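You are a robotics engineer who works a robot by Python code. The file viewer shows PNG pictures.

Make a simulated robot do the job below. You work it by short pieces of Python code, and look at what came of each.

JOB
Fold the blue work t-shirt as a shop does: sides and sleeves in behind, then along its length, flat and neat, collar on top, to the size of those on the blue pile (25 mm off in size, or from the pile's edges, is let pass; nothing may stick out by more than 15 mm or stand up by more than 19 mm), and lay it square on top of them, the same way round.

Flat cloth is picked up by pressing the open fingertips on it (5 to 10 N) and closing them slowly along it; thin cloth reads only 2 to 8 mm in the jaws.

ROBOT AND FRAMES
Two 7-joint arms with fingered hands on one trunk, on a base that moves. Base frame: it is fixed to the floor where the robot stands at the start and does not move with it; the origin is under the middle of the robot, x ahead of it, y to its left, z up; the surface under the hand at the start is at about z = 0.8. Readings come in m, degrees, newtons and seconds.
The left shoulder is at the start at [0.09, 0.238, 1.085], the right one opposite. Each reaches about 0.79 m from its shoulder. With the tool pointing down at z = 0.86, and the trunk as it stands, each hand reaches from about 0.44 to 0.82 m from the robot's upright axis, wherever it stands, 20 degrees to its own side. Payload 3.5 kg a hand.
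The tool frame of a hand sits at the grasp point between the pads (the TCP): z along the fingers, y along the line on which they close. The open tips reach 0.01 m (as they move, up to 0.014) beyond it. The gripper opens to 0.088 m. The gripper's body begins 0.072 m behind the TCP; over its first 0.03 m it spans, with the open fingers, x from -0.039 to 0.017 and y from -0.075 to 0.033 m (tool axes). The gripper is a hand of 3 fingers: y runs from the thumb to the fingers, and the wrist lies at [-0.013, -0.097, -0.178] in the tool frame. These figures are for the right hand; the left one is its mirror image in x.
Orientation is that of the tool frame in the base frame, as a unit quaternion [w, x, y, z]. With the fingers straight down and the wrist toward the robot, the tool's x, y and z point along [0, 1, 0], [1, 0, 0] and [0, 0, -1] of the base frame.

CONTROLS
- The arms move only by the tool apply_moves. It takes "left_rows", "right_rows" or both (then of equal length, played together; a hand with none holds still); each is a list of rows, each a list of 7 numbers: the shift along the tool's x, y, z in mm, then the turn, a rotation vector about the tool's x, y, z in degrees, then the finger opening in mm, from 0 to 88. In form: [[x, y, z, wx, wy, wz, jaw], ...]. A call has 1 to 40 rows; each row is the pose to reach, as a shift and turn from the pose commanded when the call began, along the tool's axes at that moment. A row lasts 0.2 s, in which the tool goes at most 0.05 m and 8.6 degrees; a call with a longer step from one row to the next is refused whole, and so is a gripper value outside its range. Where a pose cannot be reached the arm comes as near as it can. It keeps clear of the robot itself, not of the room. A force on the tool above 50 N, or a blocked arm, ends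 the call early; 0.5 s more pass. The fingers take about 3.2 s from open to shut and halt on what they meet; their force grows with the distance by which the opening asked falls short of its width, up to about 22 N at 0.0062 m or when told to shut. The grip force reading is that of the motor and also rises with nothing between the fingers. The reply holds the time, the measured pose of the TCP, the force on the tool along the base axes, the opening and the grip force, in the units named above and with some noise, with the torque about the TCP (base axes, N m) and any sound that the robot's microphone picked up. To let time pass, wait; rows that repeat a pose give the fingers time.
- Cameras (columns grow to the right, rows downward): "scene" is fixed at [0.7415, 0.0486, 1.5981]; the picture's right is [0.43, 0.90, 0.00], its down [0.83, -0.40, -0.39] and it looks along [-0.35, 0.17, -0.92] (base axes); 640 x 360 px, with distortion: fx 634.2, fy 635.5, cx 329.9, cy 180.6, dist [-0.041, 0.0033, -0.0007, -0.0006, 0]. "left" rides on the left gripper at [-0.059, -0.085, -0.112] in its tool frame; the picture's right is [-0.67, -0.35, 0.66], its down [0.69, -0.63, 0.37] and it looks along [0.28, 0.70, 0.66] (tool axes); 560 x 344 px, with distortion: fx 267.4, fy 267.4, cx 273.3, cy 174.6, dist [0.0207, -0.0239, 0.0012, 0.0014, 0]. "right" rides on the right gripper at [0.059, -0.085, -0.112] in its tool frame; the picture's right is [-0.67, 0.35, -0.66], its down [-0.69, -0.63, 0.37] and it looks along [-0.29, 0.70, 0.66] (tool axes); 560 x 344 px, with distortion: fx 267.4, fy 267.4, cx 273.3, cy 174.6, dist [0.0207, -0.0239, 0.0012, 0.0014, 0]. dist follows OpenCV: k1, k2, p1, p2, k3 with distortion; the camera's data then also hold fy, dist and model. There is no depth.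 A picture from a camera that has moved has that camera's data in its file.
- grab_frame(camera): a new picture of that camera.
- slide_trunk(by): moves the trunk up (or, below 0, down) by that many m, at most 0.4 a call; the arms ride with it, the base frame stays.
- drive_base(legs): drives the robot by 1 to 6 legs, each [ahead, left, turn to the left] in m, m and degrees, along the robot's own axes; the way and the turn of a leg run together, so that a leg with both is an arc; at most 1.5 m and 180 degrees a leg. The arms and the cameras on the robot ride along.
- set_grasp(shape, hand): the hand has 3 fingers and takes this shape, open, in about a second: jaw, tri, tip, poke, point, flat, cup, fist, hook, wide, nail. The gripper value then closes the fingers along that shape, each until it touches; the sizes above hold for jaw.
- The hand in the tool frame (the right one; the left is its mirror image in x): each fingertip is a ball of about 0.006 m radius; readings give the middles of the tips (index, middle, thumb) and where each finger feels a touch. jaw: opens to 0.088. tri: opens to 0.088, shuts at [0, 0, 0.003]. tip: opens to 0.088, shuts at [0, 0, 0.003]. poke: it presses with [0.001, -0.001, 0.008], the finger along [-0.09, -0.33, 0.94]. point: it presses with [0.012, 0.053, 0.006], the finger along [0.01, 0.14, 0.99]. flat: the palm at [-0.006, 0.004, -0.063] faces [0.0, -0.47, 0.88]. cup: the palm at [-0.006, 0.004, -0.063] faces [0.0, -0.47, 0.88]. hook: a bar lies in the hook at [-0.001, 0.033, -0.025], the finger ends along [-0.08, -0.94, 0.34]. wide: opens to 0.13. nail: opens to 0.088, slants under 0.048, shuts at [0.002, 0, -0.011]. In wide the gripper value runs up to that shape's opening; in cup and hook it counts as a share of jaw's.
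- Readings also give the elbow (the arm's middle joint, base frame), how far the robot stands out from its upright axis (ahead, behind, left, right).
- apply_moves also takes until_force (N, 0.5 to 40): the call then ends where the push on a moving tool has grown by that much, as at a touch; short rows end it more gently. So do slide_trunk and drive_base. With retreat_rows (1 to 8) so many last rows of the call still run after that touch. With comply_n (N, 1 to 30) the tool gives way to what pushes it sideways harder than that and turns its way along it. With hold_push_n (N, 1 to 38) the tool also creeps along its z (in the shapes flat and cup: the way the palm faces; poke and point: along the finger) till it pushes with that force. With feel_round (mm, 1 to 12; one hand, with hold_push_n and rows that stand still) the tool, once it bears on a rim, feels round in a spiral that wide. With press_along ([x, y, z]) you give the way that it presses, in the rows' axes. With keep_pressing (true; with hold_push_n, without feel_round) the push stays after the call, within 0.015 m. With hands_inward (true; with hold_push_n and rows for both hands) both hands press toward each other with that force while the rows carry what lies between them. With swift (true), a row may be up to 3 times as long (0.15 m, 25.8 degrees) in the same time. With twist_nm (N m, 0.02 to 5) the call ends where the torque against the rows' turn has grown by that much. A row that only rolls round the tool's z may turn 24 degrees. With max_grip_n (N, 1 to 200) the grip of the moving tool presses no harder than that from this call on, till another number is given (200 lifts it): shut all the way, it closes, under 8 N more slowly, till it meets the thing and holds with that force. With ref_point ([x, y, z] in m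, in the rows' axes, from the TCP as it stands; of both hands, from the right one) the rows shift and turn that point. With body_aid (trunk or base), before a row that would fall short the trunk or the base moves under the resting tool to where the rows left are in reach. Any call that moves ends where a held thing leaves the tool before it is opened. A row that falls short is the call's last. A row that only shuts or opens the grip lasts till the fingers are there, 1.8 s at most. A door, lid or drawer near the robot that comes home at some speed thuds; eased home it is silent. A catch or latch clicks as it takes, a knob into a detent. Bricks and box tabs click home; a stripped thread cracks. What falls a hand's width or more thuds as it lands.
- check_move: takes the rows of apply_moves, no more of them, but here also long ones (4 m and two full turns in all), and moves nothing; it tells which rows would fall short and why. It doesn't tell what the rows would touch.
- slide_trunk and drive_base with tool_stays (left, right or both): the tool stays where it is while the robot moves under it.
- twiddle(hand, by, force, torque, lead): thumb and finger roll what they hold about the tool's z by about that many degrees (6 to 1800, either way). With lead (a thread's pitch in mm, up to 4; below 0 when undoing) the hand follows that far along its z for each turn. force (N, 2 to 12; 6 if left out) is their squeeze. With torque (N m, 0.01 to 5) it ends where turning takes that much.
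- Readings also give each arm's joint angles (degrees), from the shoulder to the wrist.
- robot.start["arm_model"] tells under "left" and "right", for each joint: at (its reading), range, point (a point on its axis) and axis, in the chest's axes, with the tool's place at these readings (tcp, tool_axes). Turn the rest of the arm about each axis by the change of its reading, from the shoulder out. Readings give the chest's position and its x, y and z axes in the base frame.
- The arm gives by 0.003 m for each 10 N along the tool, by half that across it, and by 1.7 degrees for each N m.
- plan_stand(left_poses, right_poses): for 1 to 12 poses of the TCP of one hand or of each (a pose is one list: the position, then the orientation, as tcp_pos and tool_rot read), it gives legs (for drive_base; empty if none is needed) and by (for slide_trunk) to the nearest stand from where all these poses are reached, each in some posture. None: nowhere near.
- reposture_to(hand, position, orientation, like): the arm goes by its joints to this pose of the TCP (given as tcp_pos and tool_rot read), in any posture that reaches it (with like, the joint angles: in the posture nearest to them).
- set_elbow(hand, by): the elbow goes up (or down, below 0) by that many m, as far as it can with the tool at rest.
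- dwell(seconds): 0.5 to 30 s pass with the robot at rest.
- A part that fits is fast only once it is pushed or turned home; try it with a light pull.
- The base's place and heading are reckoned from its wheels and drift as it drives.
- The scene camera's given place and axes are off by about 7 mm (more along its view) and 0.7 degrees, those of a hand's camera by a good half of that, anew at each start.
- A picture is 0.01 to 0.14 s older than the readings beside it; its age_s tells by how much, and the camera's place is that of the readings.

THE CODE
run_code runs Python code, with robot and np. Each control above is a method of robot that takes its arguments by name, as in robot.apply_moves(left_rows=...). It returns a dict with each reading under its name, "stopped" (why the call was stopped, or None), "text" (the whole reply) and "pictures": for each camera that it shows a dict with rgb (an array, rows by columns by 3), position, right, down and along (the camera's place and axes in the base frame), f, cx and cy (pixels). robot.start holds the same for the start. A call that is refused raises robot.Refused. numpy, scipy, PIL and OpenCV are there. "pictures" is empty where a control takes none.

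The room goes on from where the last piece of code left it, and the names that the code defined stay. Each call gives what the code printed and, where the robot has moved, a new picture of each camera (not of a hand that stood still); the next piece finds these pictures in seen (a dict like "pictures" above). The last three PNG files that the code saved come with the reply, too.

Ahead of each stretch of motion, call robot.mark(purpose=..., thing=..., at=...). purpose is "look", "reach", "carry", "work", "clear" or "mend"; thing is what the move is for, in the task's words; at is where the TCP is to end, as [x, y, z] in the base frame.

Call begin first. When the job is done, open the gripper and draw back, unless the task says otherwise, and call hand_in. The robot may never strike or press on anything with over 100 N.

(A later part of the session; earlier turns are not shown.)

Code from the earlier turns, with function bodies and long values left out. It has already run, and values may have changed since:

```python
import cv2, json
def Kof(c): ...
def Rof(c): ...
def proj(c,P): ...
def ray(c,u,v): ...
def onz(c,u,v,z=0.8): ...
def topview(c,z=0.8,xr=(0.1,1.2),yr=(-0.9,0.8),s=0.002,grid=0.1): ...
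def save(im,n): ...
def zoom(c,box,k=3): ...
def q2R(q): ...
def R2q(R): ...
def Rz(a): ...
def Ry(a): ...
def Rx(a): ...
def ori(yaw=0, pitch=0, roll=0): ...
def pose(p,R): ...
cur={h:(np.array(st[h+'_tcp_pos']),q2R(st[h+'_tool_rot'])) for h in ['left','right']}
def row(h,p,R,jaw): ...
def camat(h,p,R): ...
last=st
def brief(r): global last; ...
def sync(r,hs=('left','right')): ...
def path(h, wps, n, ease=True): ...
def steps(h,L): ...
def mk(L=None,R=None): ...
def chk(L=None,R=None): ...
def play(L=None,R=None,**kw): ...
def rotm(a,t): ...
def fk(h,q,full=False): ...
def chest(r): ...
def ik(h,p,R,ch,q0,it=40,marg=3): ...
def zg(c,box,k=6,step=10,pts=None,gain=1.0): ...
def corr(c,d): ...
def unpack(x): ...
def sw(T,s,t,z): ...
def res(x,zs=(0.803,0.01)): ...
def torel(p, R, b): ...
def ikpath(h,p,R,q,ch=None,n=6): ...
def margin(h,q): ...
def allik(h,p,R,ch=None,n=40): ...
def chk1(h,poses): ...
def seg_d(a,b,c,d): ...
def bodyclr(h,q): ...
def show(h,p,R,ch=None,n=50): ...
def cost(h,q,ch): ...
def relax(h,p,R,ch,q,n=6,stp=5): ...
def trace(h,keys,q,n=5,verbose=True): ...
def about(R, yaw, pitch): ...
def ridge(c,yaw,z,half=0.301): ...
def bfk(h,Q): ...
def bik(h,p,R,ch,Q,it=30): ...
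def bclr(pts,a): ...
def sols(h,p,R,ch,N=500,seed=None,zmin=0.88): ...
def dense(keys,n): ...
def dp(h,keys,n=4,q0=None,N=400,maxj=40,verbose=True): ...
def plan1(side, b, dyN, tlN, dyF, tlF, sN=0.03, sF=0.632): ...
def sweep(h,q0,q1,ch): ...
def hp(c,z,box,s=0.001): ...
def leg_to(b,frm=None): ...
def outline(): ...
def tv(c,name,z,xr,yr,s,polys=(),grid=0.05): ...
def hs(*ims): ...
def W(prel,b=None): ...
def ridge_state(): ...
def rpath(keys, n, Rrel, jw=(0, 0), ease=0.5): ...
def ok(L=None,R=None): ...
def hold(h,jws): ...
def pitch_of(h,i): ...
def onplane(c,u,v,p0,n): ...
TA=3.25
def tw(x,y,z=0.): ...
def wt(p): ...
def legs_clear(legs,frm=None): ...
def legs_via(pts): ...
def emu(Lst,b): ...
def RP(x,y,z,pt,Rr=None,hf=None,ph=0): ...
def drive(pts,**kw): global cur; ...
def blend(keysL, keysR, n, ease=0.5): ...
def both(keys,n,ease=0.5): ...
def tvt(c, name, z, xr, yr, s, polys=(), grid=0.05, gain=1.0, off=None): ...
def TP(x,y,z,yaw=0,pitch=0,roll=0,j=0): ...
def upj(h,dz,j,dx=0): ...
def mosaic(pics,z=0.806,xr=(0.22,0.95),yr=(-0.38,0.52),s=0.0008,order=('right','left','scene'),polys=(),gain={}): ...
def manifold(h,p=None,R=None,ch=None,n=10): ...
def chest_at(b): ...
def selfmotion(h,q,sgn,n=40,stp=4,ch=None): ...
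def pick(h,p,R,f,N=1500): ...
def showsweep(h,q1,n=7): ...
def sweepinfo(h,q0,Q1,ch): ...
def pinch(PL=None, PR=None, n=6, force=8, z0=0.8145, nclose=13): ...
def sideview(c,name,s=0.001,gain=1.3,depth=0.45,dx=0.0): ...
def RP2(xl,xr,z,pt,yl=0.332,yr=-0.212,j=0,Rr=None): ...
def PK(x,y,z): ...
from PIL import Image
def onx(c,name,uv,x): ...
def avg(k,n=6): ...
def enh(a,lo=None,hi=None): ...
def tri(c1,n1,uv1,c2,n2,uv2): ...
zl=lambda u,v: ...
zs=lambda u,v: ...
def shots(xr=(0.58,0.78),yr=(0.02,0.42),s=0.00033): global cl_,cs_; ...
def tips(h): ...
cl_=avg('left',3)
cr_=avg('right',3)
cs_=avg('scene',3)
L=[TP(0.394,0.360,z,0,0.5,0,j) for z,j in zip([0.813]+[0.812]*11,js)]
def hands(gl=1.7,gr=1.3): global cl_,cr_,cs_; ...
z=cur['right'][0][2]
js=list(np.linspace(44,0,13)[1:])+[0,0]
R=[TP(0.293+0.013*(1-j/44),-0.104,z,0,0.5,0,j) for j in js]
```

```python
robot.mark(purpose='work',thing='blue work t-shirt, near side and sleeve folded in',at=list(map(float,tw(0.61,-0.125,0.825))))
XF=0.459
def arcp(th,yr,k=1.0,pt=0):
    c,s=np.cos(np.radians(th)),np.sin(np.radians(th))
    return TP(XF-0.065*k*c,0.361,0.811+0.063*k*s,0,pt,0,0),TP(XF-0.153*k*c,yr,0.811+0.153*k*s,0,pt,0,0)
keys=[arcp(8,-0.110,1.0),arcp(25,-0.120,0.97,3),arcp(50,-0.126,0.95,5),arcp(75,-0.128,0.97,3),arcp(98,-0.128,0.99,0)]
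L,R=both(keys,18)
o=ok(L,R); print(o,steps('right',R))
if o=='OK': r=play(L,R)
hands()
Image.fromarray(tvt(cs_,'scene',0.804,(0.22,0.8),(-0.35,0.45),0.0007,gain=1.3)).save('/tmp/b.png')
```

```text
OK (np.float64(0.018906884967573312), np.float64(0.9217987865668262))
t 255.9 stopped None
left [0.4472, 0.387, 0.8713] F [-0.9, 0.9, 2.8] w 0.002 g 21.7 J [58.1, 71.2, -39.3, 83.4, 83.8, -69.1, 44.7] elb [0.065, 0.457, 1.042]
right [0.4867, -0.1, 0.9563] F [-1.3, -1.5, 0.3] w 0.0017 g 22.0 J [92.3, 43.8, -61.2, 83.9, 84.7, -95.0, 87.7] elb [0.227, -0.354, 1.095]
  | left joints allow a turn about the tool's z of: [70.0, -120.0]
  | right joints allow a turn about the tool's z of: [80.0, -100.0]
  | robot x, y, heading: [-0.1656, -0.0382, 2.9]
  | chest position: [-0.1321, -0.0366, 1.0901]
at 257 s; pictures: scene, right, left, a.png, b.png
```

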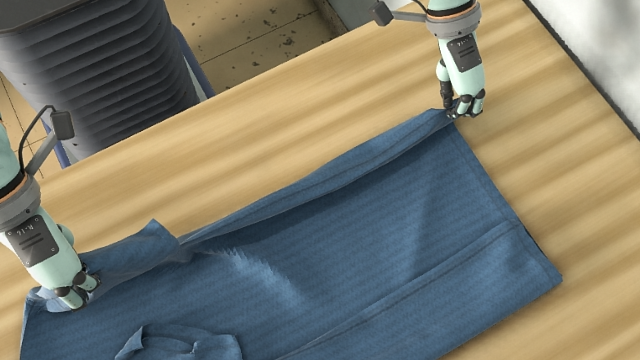

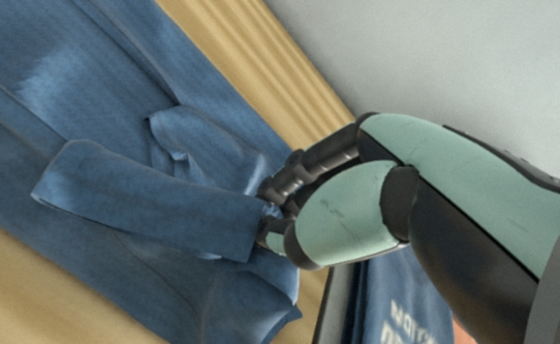

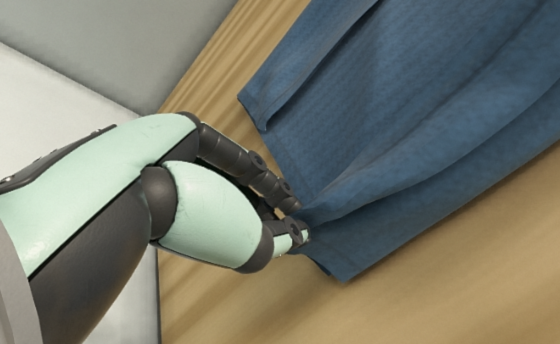

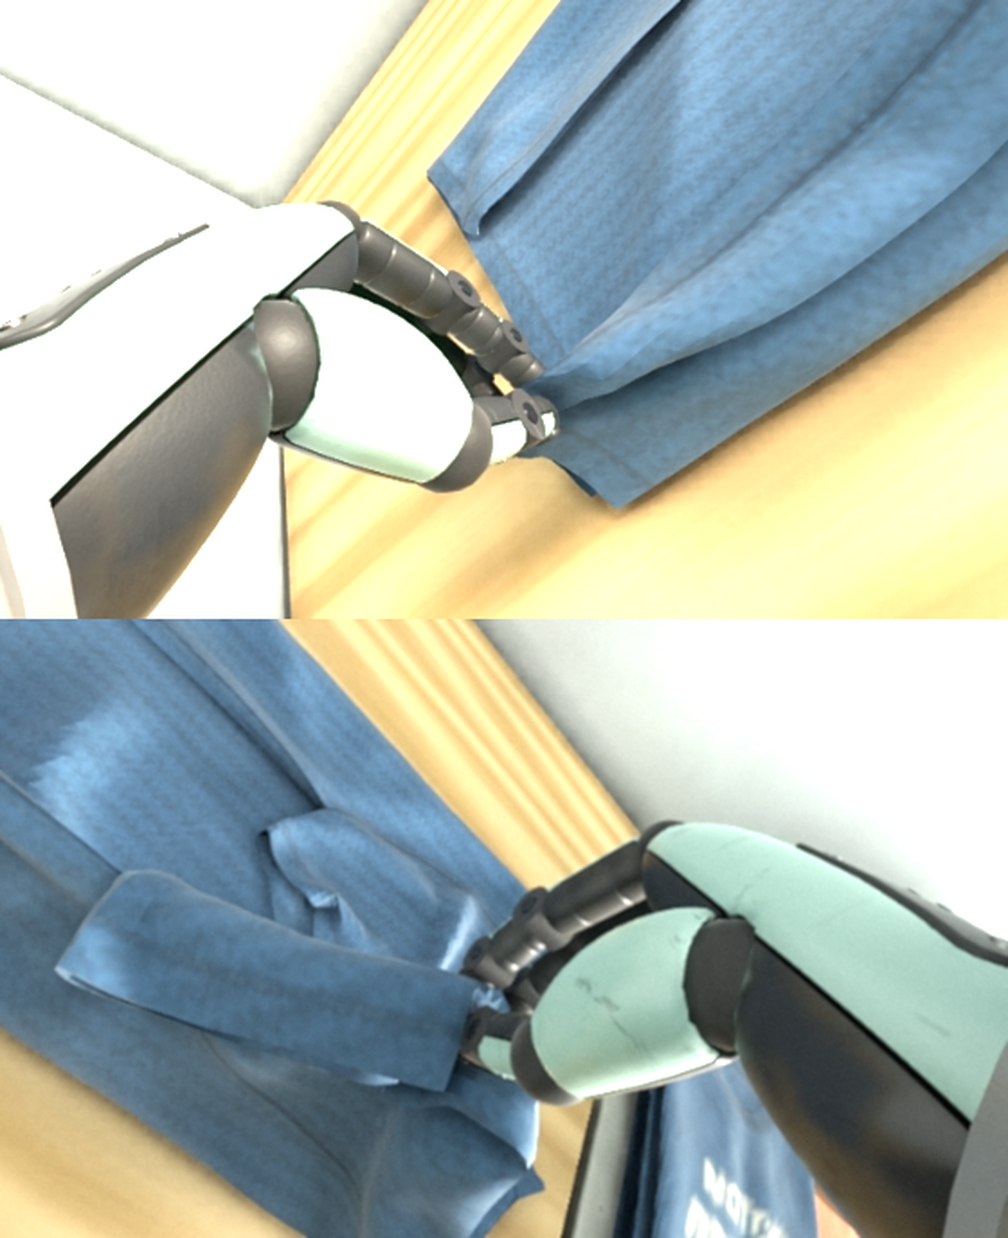

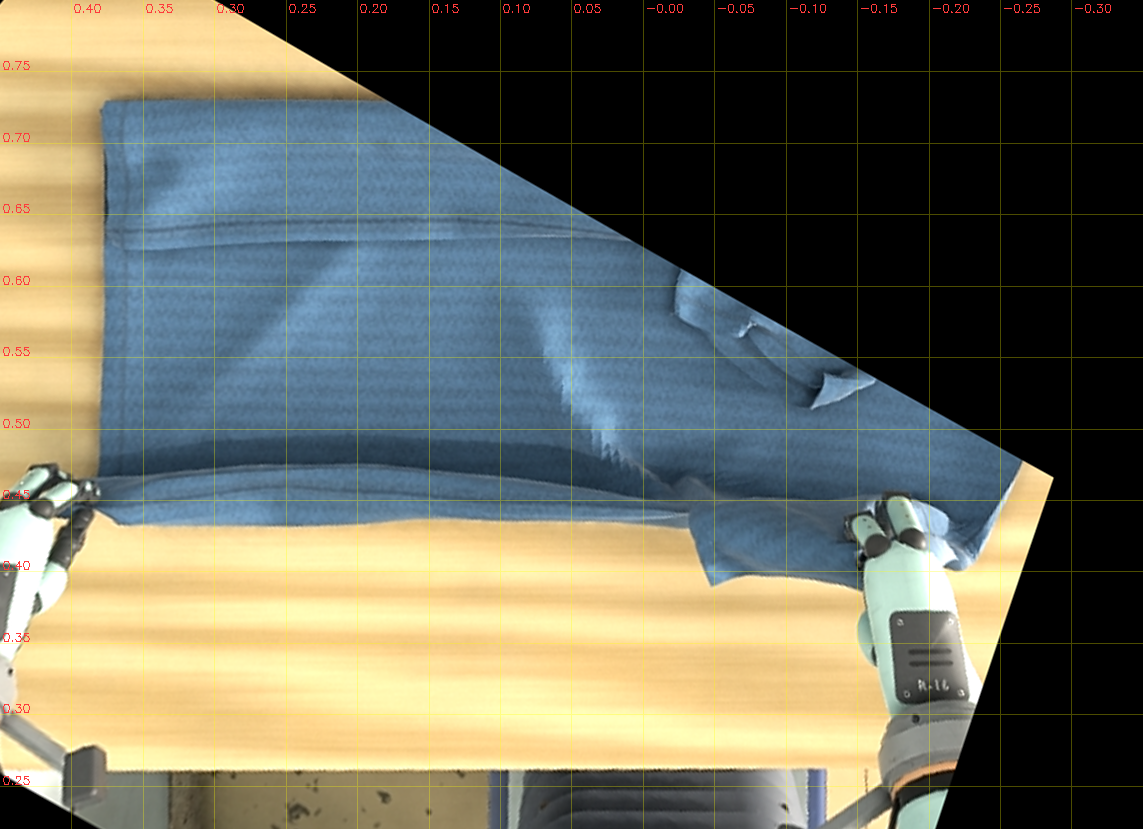

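```python
r=drive([(-0.04,-0.045,3.2)],tool_stays='both')
print(wt(cur['left'][0]),wt(cur['right'][0]))
keys=[(TP(0.485,0.362,0.866,0,-8,0,0),TP(0.53,-0.127,0.94,0,-8,0,0)),(TP(0.505,0.363,0.849,0,-16,0,0),TP(0.58,-0.125,0.895,0,-16,0,0)),(TP(0.514,0.364,0.832,0,-22,0,0),TP(0.605,-0.124,0.845,0,-22,0,0))]
L,R=both(keys,12)
o=ok(L,R); print(o,steps('right',R))
if o=='OK' and not r['stopped']: r=play(L,R)
hands()
Image.fromarray(tvt(cs_,'scene',0.808,(0.35,0.8),(-0.35,0.45),0.0007,gain=1.3)).save('/tmp/b.png')
```

```text
t 259.6 stopped None
left [0.4467, 0.3869, 0.8722] F [0.6, 0.2, 3.8] w 0.002 g 22.4 J [36.5, 95.8, -33.5, 112.2, 82.2, -55.0, 56.4] elb [0.082, 0.492, 1.112]
right [0.4878, -0.1002, 0.9571] F [-0.9, -1.0, 0.7] w 0.0017 g 22.0 J [93.8, 53.3, -65.6, 115.8, 92.8, -107.9, 116.7] elb [0.34, -0.4009, 1.117]
  | robot x, y, heading: [-0.0461, -0.0446, 3.0]
  | chest position: [-0.0066, -0.0447, 1.0902]
[0.467916   0.36095307 0.8722    ] [ 0.48133484 -0.12769359  0.9571    ]
OK (np.float64(0.01924515561018748), np.float64(2.3116868656445795))
t 263.4 stopped None
left [0.4924, 0.393, 0.8316] F [-1.2, -2.0, 1.8] w 0.002 g 21.8 J [58.3, 73.4, -44.2, 82.2, 102.9, -88.3, 46.5] elb [0.182, 0.456, 1.048]
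right [0.6113, -0.0896, 0.8445] F [-0.1, -1.1, 1.7] w 0.0017 g 22.2 J [89.3, 28.5, -63.0, 54.2, 96.3, -95.1, 71.7] elb [0.364, -0.289, 1.052]
  | left joints allow a turn about the tool's z of: [70.0, -120.0]
  | right joints allow a turn about the tool's z of: [40.0, -50.0]
  | robot x, y, heading: [-0.0463, -0.0446, 3.0]
  | chest position: [-0.0059, -0.0439, 1.0901]
at 263 s; pictures: scene, right, left, a.png, b.png
```

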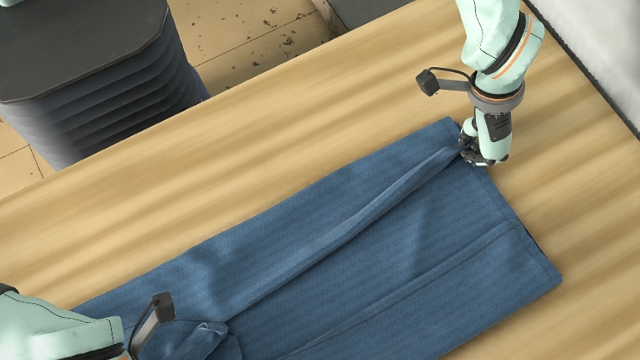

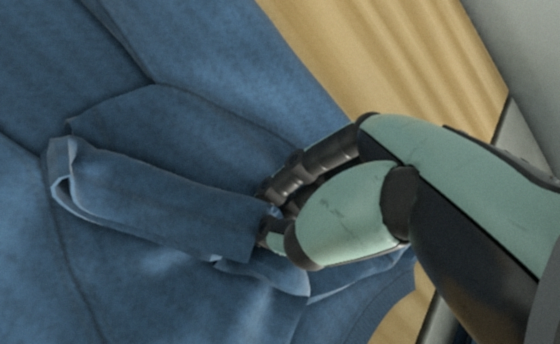

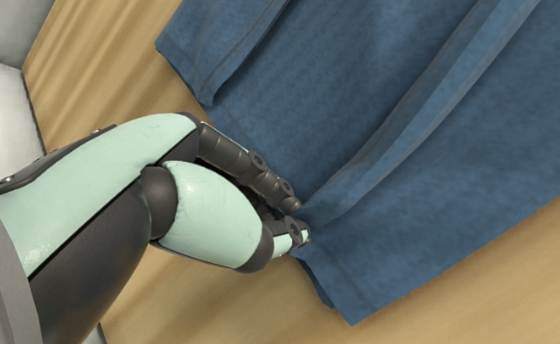

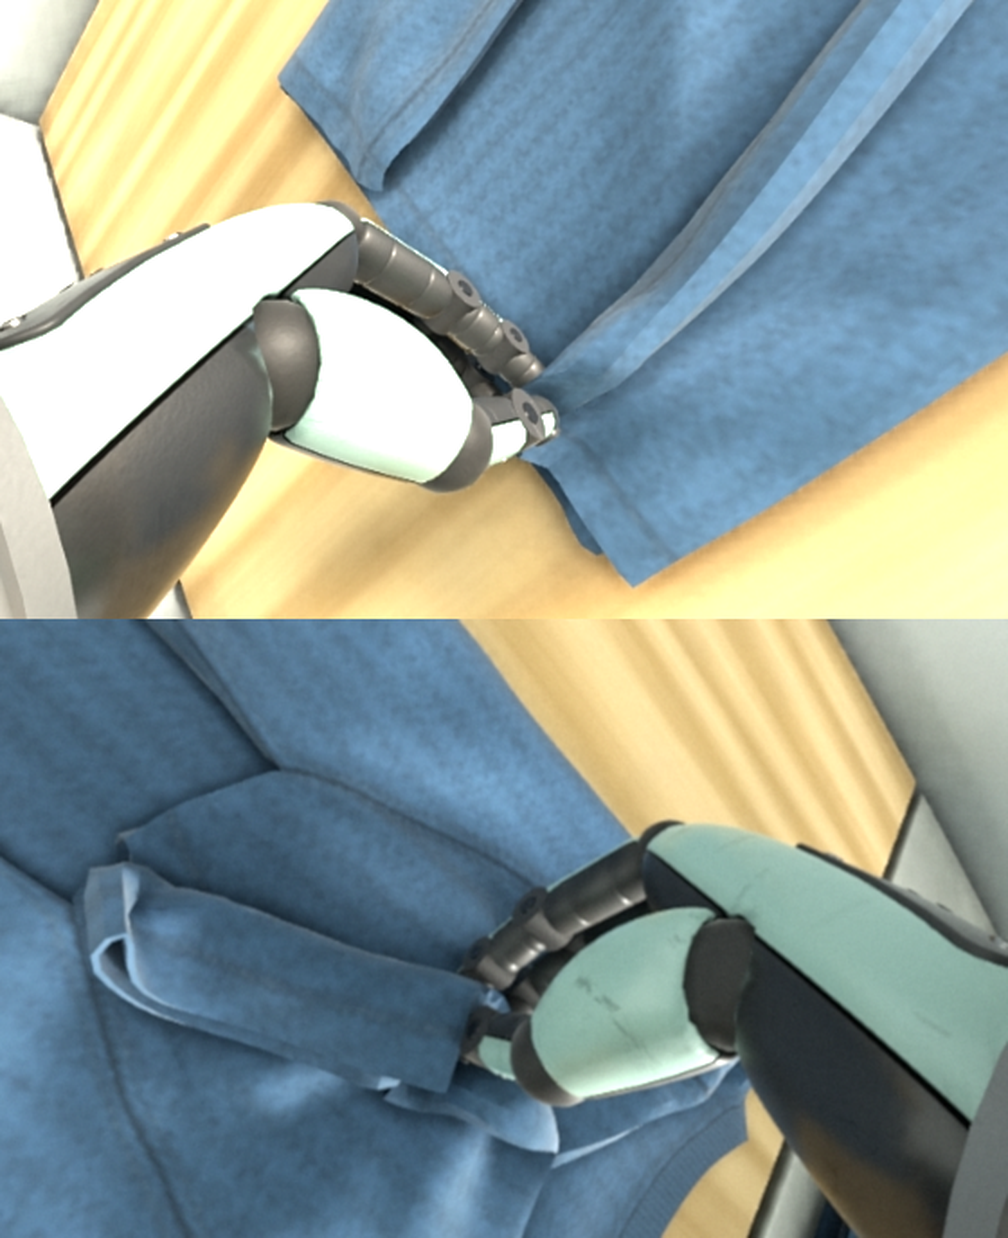

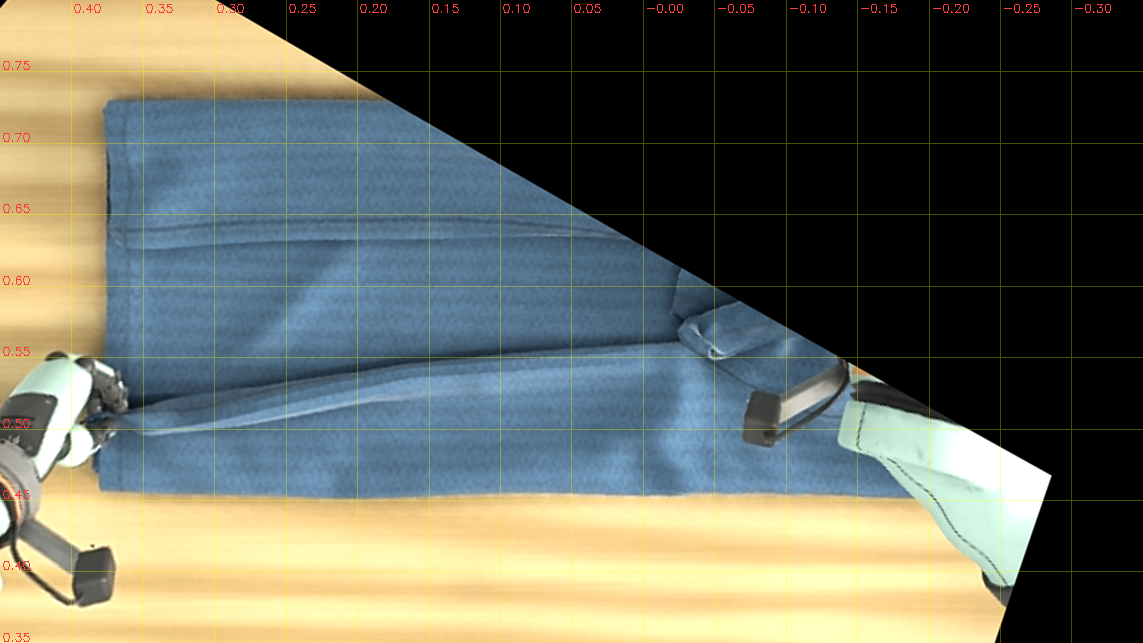

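```python
Image.fromarray(tvt(cr_,'right',0.812,(0.42,0.78),(-0.33,0.05),0.0004,gain=1.6)).save('/tmp/b.png')
Image.fromarray(enh(cv2.resize(cs_['rgb'][270:360,60:330],None,fx=4.5,fy=4.5,interpolation=cv2.INTER_CUBIC))).save('/tmp/c.png')
```

```text
at 263 s; pictures: b.png, c.png
```

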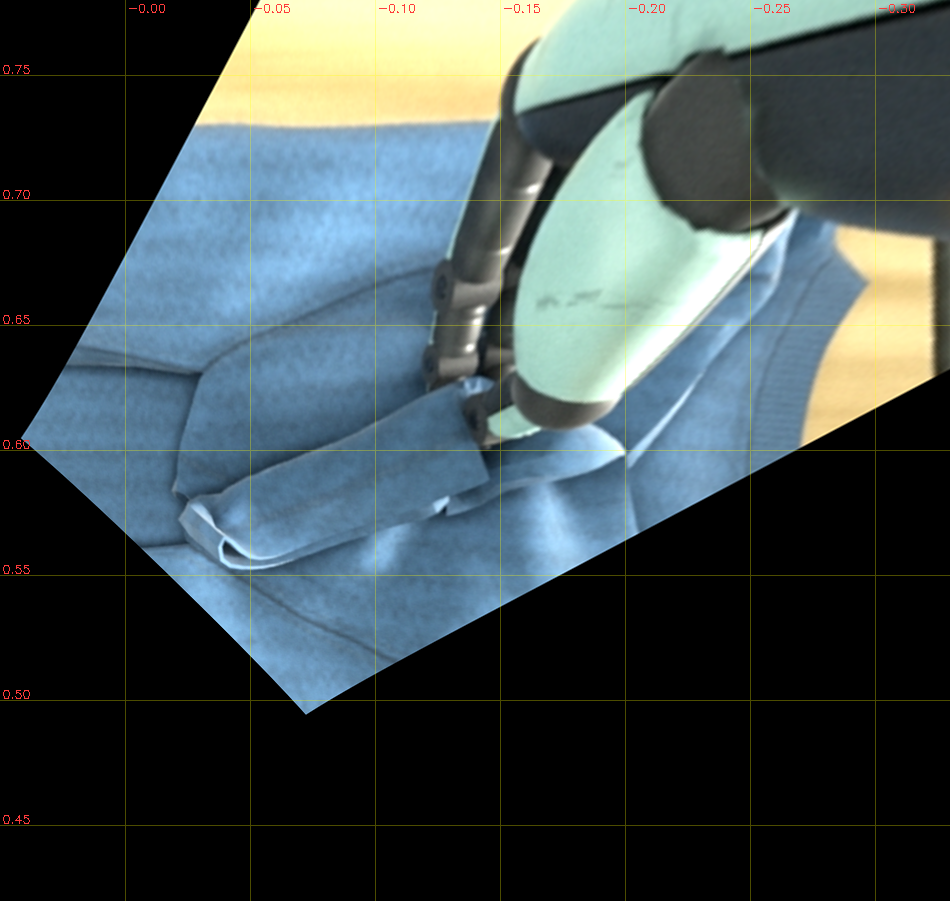

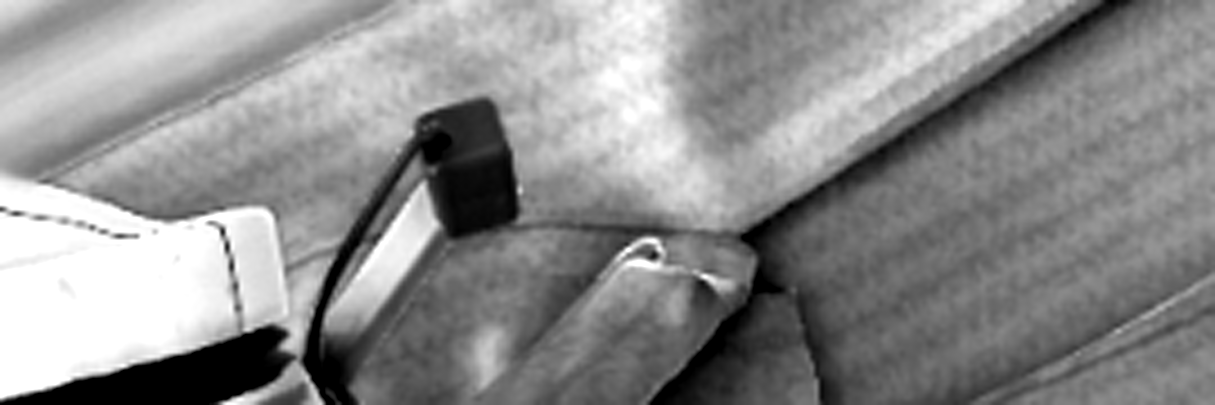

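```python
keys=[(TP(0.525,0.364,0.820,0,-34,0,0),TP(0.620,-0.124,0.828,0,-24,0,0))]
L,R=both(keys,5)
def rel_(P,j,dz=0,back=0):
    p,Rm,_=P; return (p-Rm[:,1]*j/2000*0.8-Rm[:,2]*back+[0,0,dz],Rm,j)
PL_,PR_=L[-1],R[-1]
for j in (6,12,18,24): L.append(rel_(PL_,j)); R.append(rel_(PR_,j))
o=ok(L,R); print(o)
if o=='OK': r=play(L,R)
robot.mark(purpose='clear',thing='blue work t-shirt, near side',at=list(map(float,tw(0.59,-0.125,0.92))))
L=path('left',[TP(0.540,0.365,0.834,0,-30,0,26),TP(0.553,0.366,0.86,0,-18,0,26),TP(0.555,0.366,0.90,0,-5,0,26)],8)
R=path('right',[TP(0.628,-0.124,0.846,0,-20,0,28),TP(0.632,-0.124,0.875,0,-10,0,30),TP(0.60,-0.124,0.92,0,0,0,30)],8)
o=ok(L,R); print(o)
if o=='OK': r=play(L,R)
hands()
Image.fromarray(tvt(cs_,'scene',0.808,(0.35,0.8),(-0.35,0.45),0.0007,gain=1.3)).save('/tmp/b.png')
Image.fromarray(tvt(cr_,'right',0.812,(0.42,0.78),(-0.33,0.1),0.0004,gain=1.6)).save('/tmp/c.png')
```

```text
OK
t 266.4 stopped None
left [0.4954, 0.3936, 0.8249] F [-0.1, -2.6, 1.5] w 0.0235 g 0.1 J [66.3, 65.6, -49.0, 66.8, 111.8, -102.9, 45.6] elb [0.222, 0.427, 1.043]
right [0.6172, -0.0898, 0.8317] F [0.2, -1.2, 0.8] w 0.0241 g 0.0 J [89.3, 25.2, -62.2, 46.8, 96.4, -94.3, 67.1] elb [0.363, -0.272, 1.048]
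  | left joints allow a turn about the tool's z of: [50.0, -100.0]
  | right joints allow a turn about the tool's z of: [30.0, -40.0]
  | robot x, y, heading: [-0.0463, -0.0446, 3.0]
  | chest position: [-0.0058, -0.044, 1.0901]
OK
t 268.4 stopped None
left [0.5333, 0.3969, 0.9003] F [-1.4, -1.2, 3.2] w 0.0252 g 0.0 J [58.0, 77.9, -38.0, 87.9, 94.0, -76.7, 45.6] elb [0.167, 0.465, 1.067]
right [0.6047, -0.0899, 0.9202] F [1.1, -2.2, 0.0] w 0.0299 g 0.1 J [89.7, 42.0, -63.7, 85.5, 80.1, -92.3, 90.9] elb [0.356, -0.355, 1.078]
  | left joints allow a turn about the tool's z of: [80.0, -100.0]
  | right joints allow a turn about the tool's z of: [90.0, -100.0]
  | robot x, y, heading: [-0.0463, -0.0446, 3.0]
  | chest position: [-0.0065, -0.0441, 1.0901]
at 268 s; pictures: scene, right, left, a.png, b.png, c.png
```

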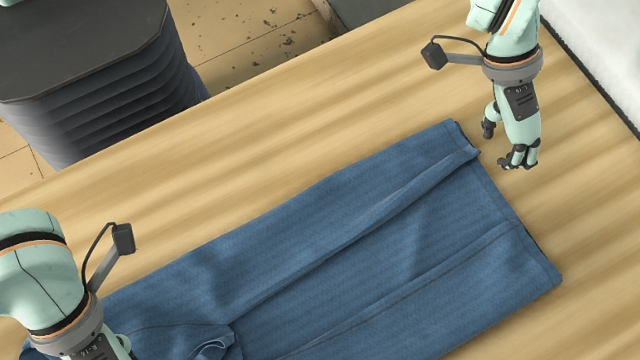

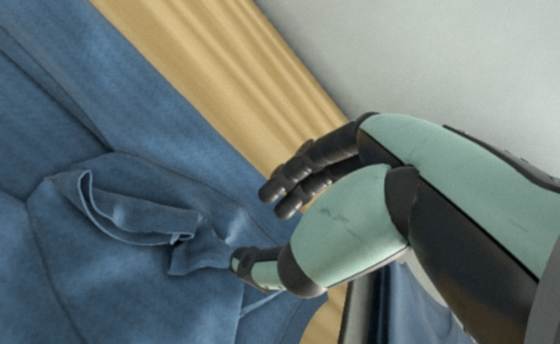

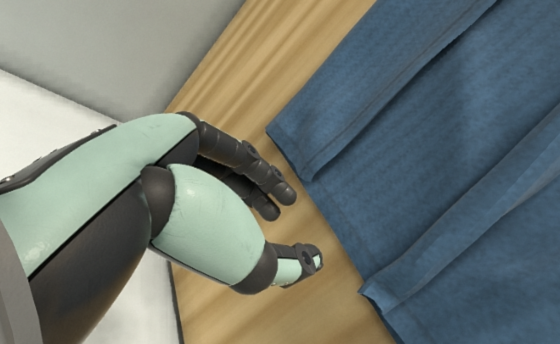

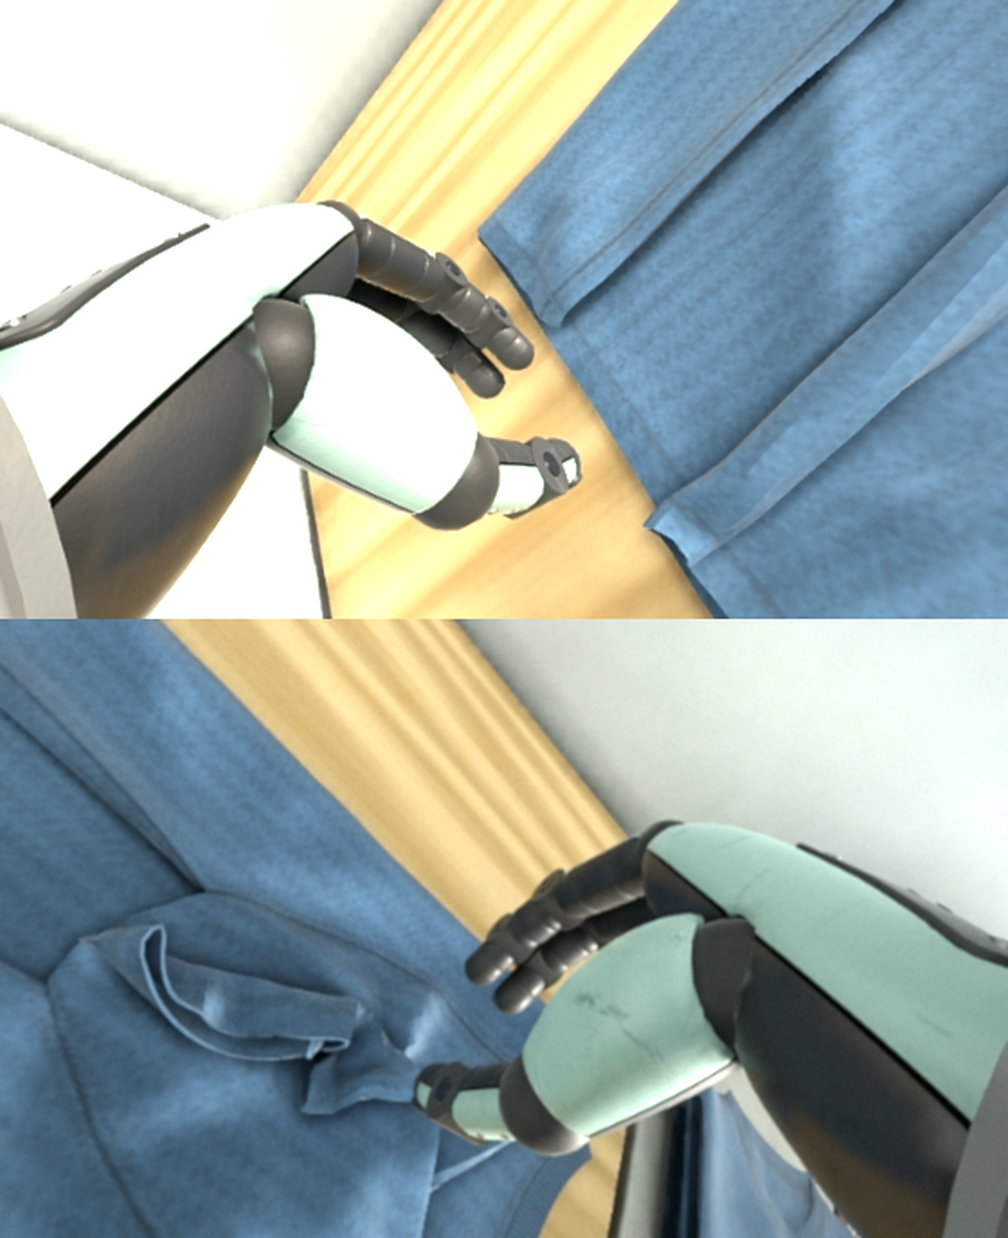

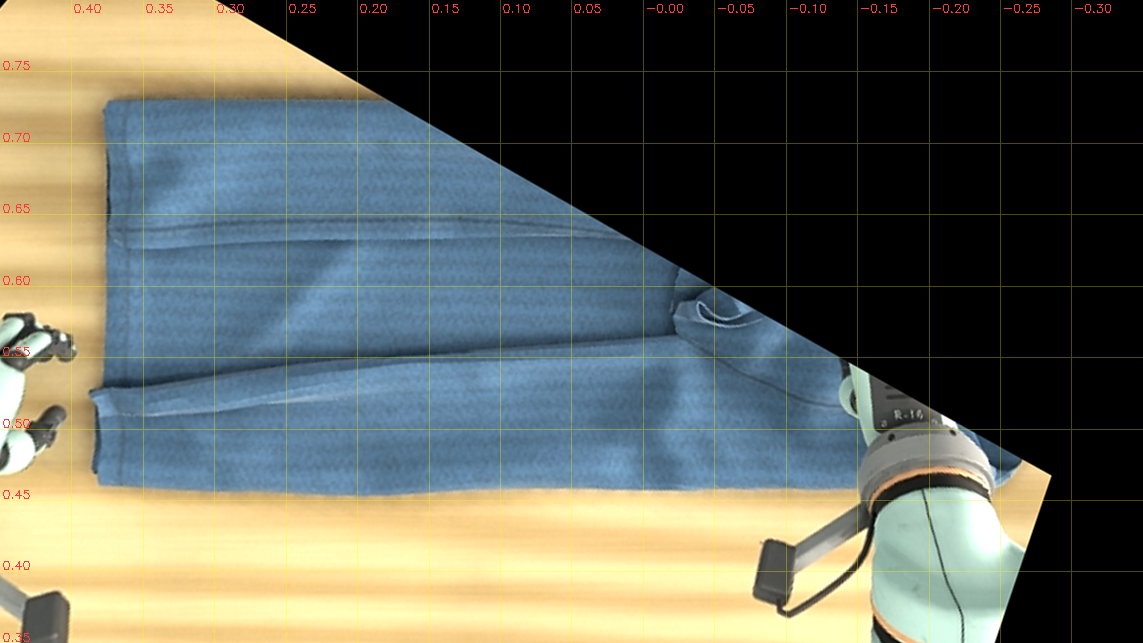

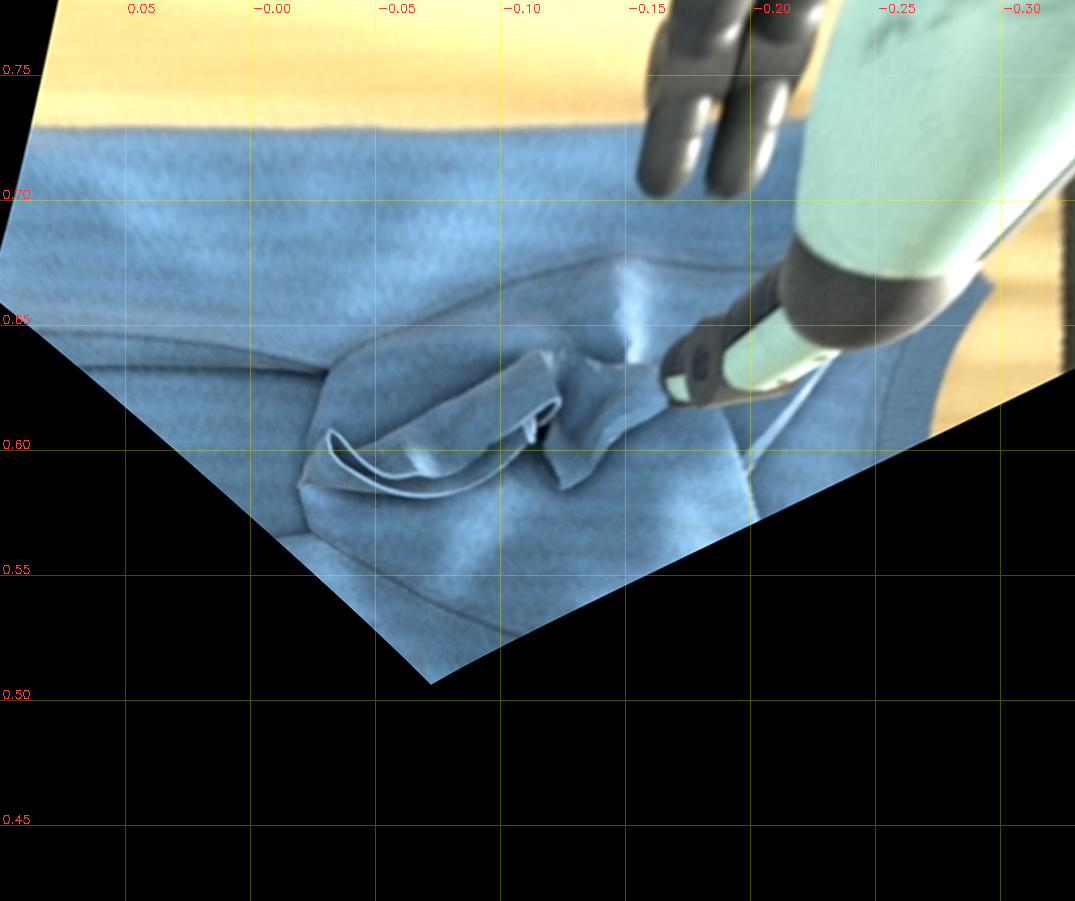

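```python
crA=cr_
robot.mark(purpose='mend',thing='blue work t-shirt, near sleeve cuff',at=list(map(float,tw(0.60,-0.11,0.83))))
R=path('right',[TP(0.592,-0.112,0.868,0,0,0,40)],5)
r=play(None,R)
crB=avg('right',3)
def gz(c,box,k=5,g=1.7):
    u0,v0,u1,v1=box
    im=np.clip(cv2.resize(c['rgb'][v0:v1,u0:u1].astype(np.float32),None,fx=k,fy=k,interpolation=cv2.INTER_CUBIC)*g,0,255).astype(np.uint8).copy()
    for u in range((u0//20+1)*20,u1,20):
        x=int((u-u0+0.5)*k); cv2.line(im,(x,0),(x,10),(255,255,0),1); cv2.putText(im,str(u),(x+2,20),0,0.45,(255,255,0),1)
    for v in range((v0//20+1)*20,v1,20):
        y=int((v-v0+0.5)*k); cv2.line(im,(0,y),(10,y),(255,255,0),1); cv2.putText(im,str(v),(12,y+4),0,0.45,(255,255,0),1)
    return im
Image.fromarray(gz(crA,(40,150,260,300))).save('/tmp/a.png')
Image.fromarray(gz(crB,(40,120,280,320))).save('/tmp/b.png')
```

```text
t 270.3 stopped None
left [0.5334, 0.397, 0.8999] F [-1.0, -0.3, 3.2] w 0.0252 g 0.0 J [58.1, 77.9, -38.0, 87.9, 94.2, -76.8, 45.6] elb [0.167, 0.465, 1.067]
right [0.597, -0.0782, 0.868] F [0.2, -0.3, 0.4] w 0.0388 g 0.0 J [86.2, 39.5, -67.4, 85.6, 73.6, -87.9, 93.5] elb [0.355, -0.348, 1.054]
  | right joints allow a turn about the tool's z of: [80.0, -100.0]
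  | robot x, y, heading: [-0.0463, -0.0446, 3.0]
  | chest position: [-0.0062, -0.044, 1.09]
at 270 s; pictures: scene, right, a.png, b.png
```

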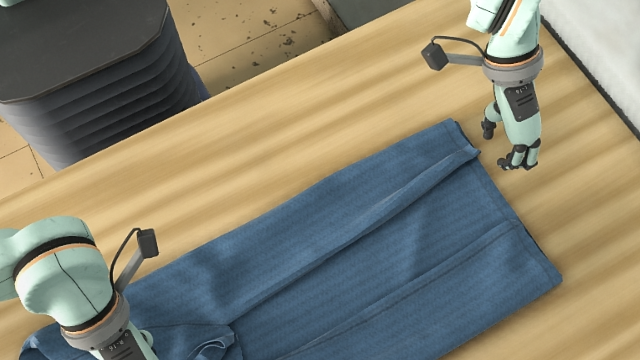

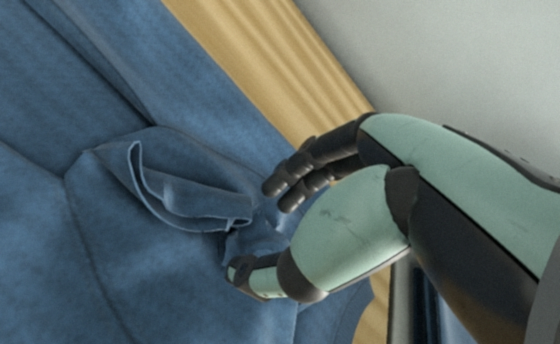

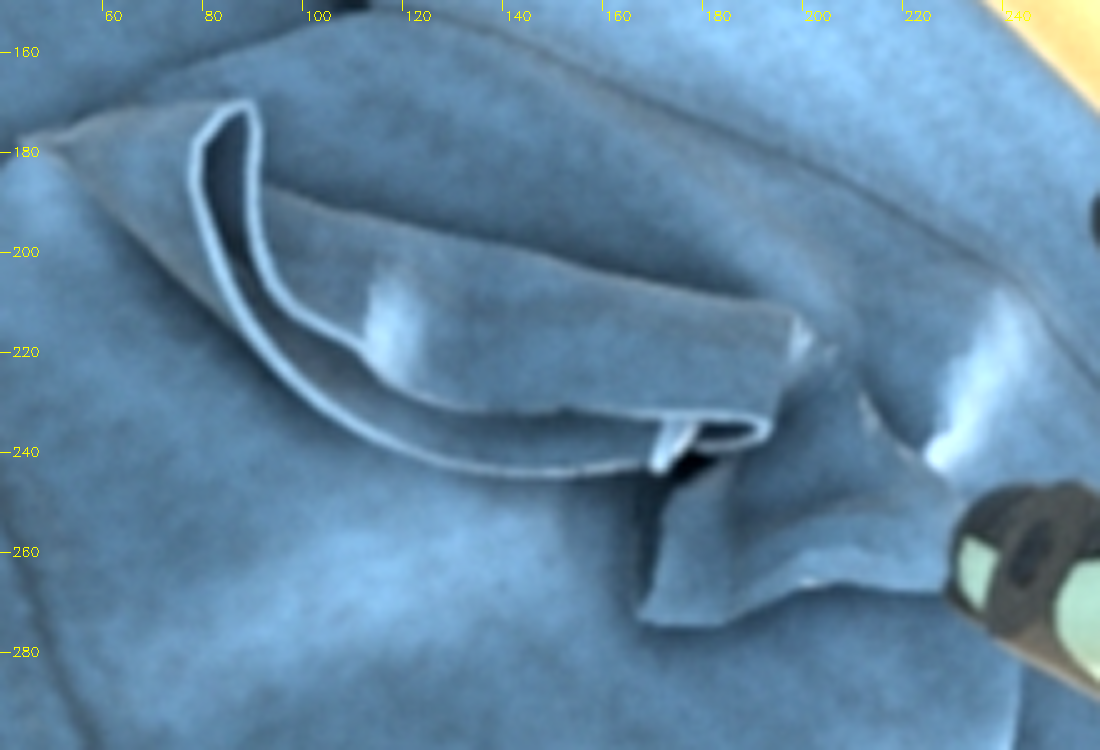

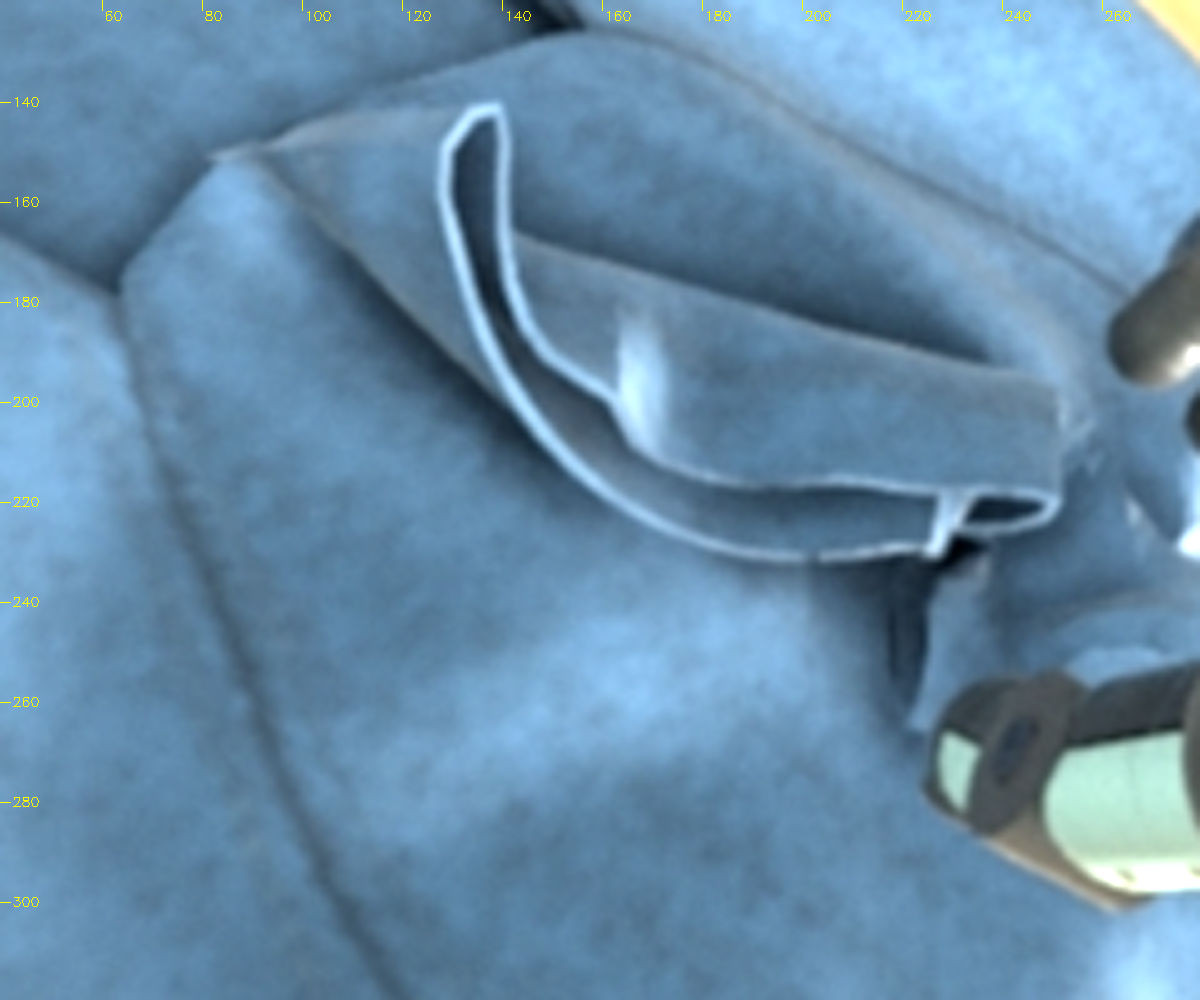

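```python
A=lambda x,y:(40+x/5-0.5,150+y/5-0.5); Bz=lambda x,y:(40+x/5-0.5,120+y/5-0.5)
for nm,a,b in [('armpit',(0,0),(0,0)),('low corner',(247,102),(495,106)),('kink',(365,350),(617,405)),('S1',(660,470),(935,553)),('S2',(768,428),(1058,500)),('S3',(680,418),(955,493)),('tip',(640,612),(910,725)),('crease',(795,315),(1055,385)),('base',(22,140),(212,157)),('far armpit',(365,5),(580,28))]:
    if a[0]: print(nm,tri(crA,'right',A(*a),crB,'right',Bz(*b)))
```

```text
low corner (array([ 0.5962, -0.0368,  0.8409]), np.float64(0.0001))
kink (array([ 0.5855, -0.0683,  0.8281]), np.float64(0.0))
S1 (array([ 0.5955, -0.109 ,  0.8325]), np.float64(0.0))
S2 (array([ 0.6052, -0.1152,  0.8447]), np.float64(0.0006))
S3 (array([ 0.6021, -0.1061,  0.8354]), np.float64(0.0001))
tip (array([ 0.5817, -0.122 ,  0.8215]), np.float64(0.0009))
crease (array([ 0.6283, -0.1111,  0.8328]), np.float64(0.0))
base (array([ 0.5861, -0.0182,  0.81  ]), np.float64(0.0001))
far armpit (array([ 0.6296, -0.0316,  0.816 ]), np.float64(0.0005))
at 270 s; pictures: none, as the robot has not moved
```

```python
R=path('right',[TP(0.589,-0.114,0.85,0,14,0,38),TP(0.592,-0.116,0.834,0,22,0,36)],5)
for t in np.linspace(0,1,8)[1:]: R.append(TP(0.592+0.007*t,-0.116,0.834+0.001*t,0,22-6*t,0,36*(1-t)))
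R.append(R[-1])
print(ok(None,R))
r=play(None,R)
hands(gr=1.7)
```

```text
OK
t 273.4 stopped None
left [0.5333, 0.3969, 0.9] F [-1.2, -0.2, 3.2] w 0.0252 g 0.1 J [58.1, 77.9, -38.0, 87.8, 94.2, -76.8, 45.6] elb [0.167, 0.465, 1.067]
right [0.6047, -0.082, 0.8347] F [-0.1, -1.2, -0.4] w 0.0 g 12.1 J [78.6, 40.2, -70.5, 92.9, 46.5, -82.1, 104.2] elb [0.343, -0.364, 1.016]
  | right joints allow a turn about the tool's z of: [100.0, -50.0]
  | robot x, y, heading: [-0.0463, -0.0446, 3.0]
  | chest position: [-0.0063, -0.0441, 1.09]
at 273 s; pictures: scene, right, a.png
```

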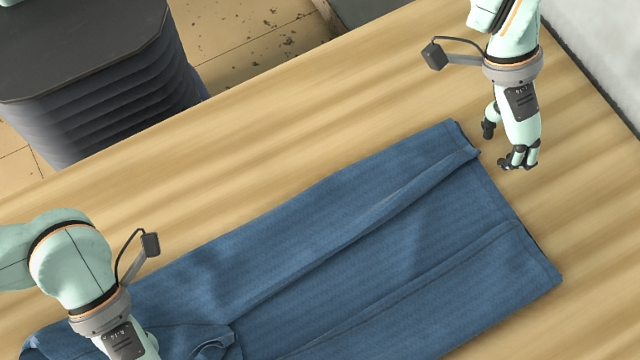

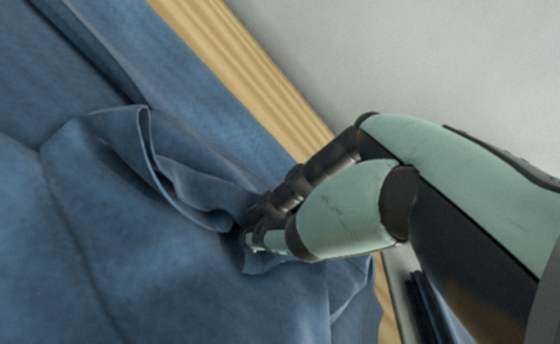

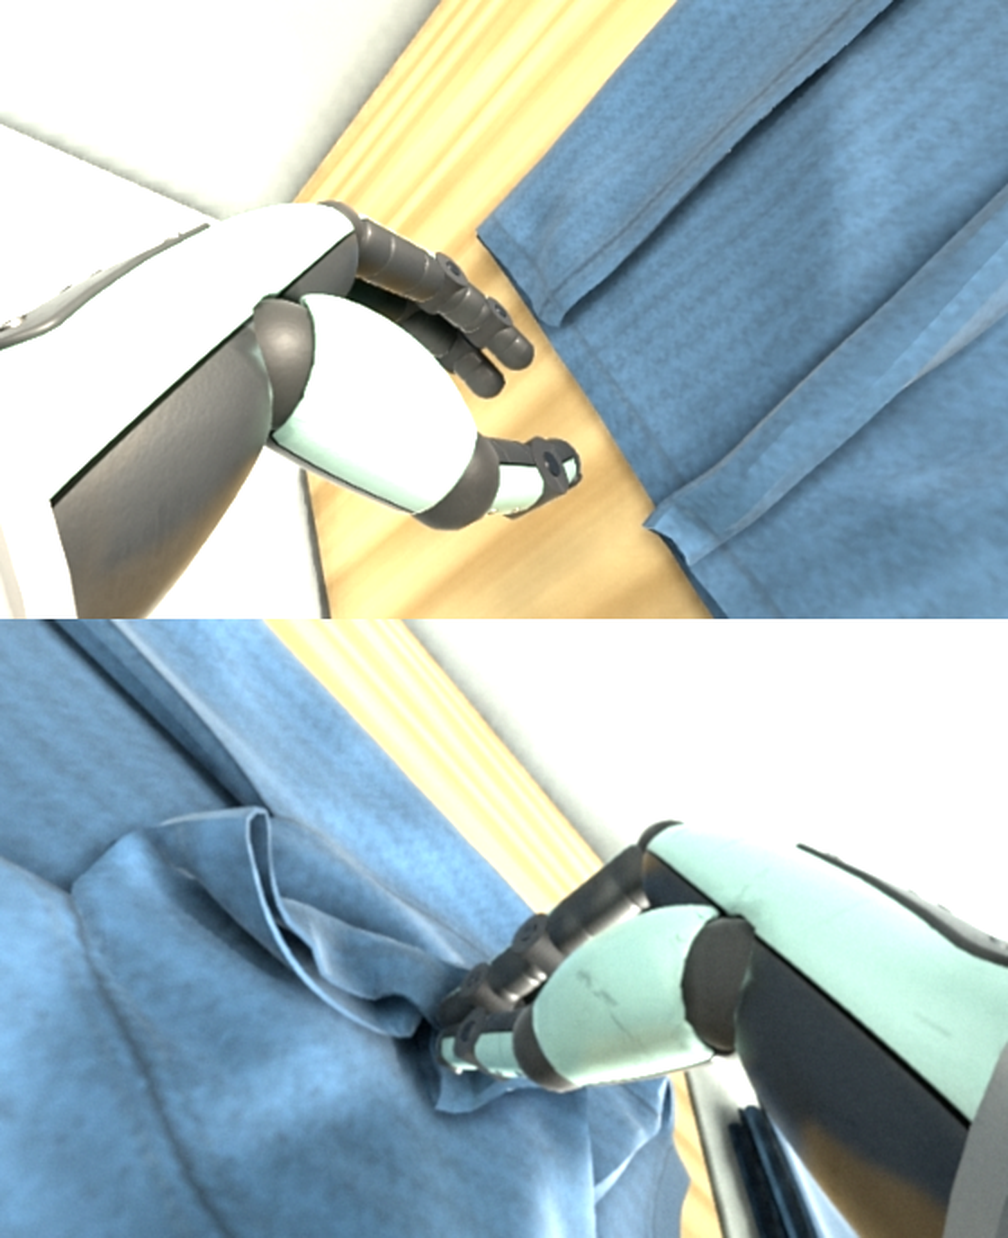

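```python
def byThumb(x,y,z,p,j,yaw=0):
    Rm=ori(TA+yaw,p,0); off=Rm@np.array([0,-(j/2000+0.0065),0.003]); return (tw(x,y,z)-off,Rm,j)
R=path('right',[byThumb(0.578,-0.120,0.836,28,14),byThumb(0.565,-0.125,0.826,38,28),byThumb(0.567,-0.125,0.8170,40,30)],8)
R+=[byThumb(x,-0.125,0.8165,40,30) for x in (0.573,0.581,0.589,0.594)]
print(ok(None,R))
r=play(None,R)
crB=avg('right',3)
Image.fromarray(gz(crB,(120,120,360,320))).save('/tmp/b.png')
```

```text
OK
t 276.1 stopped None
left [0.5333, 0.3969, 0.9] F [-0.2, 1.1, 3.5] w 0.0252 g 0.1 J [58.1, 77.9, -38.0, 87.8, 94.2, -76.8, 45.6] elb [0.168, 0.465, 1.067]
right [0.6142, -0.0906, 0.8327] F [0.2, -0.8, -0.5] w 0.0289 g 0.1 J [71.3, 40.3, -75.7, 96.2, 11.0, -82.6, 122.1] elb [0.326, -0.377, 0.98]
  | right joints allow a turn about the tool's z of: [100.0, -250.0]
  | robot x, y, heading: [-0.0463, -0.0446, 3.0]
  | chest position: [-0.0064, -0.0441, 1.09]
at 276 s; pictures: scene, right, b.png
```

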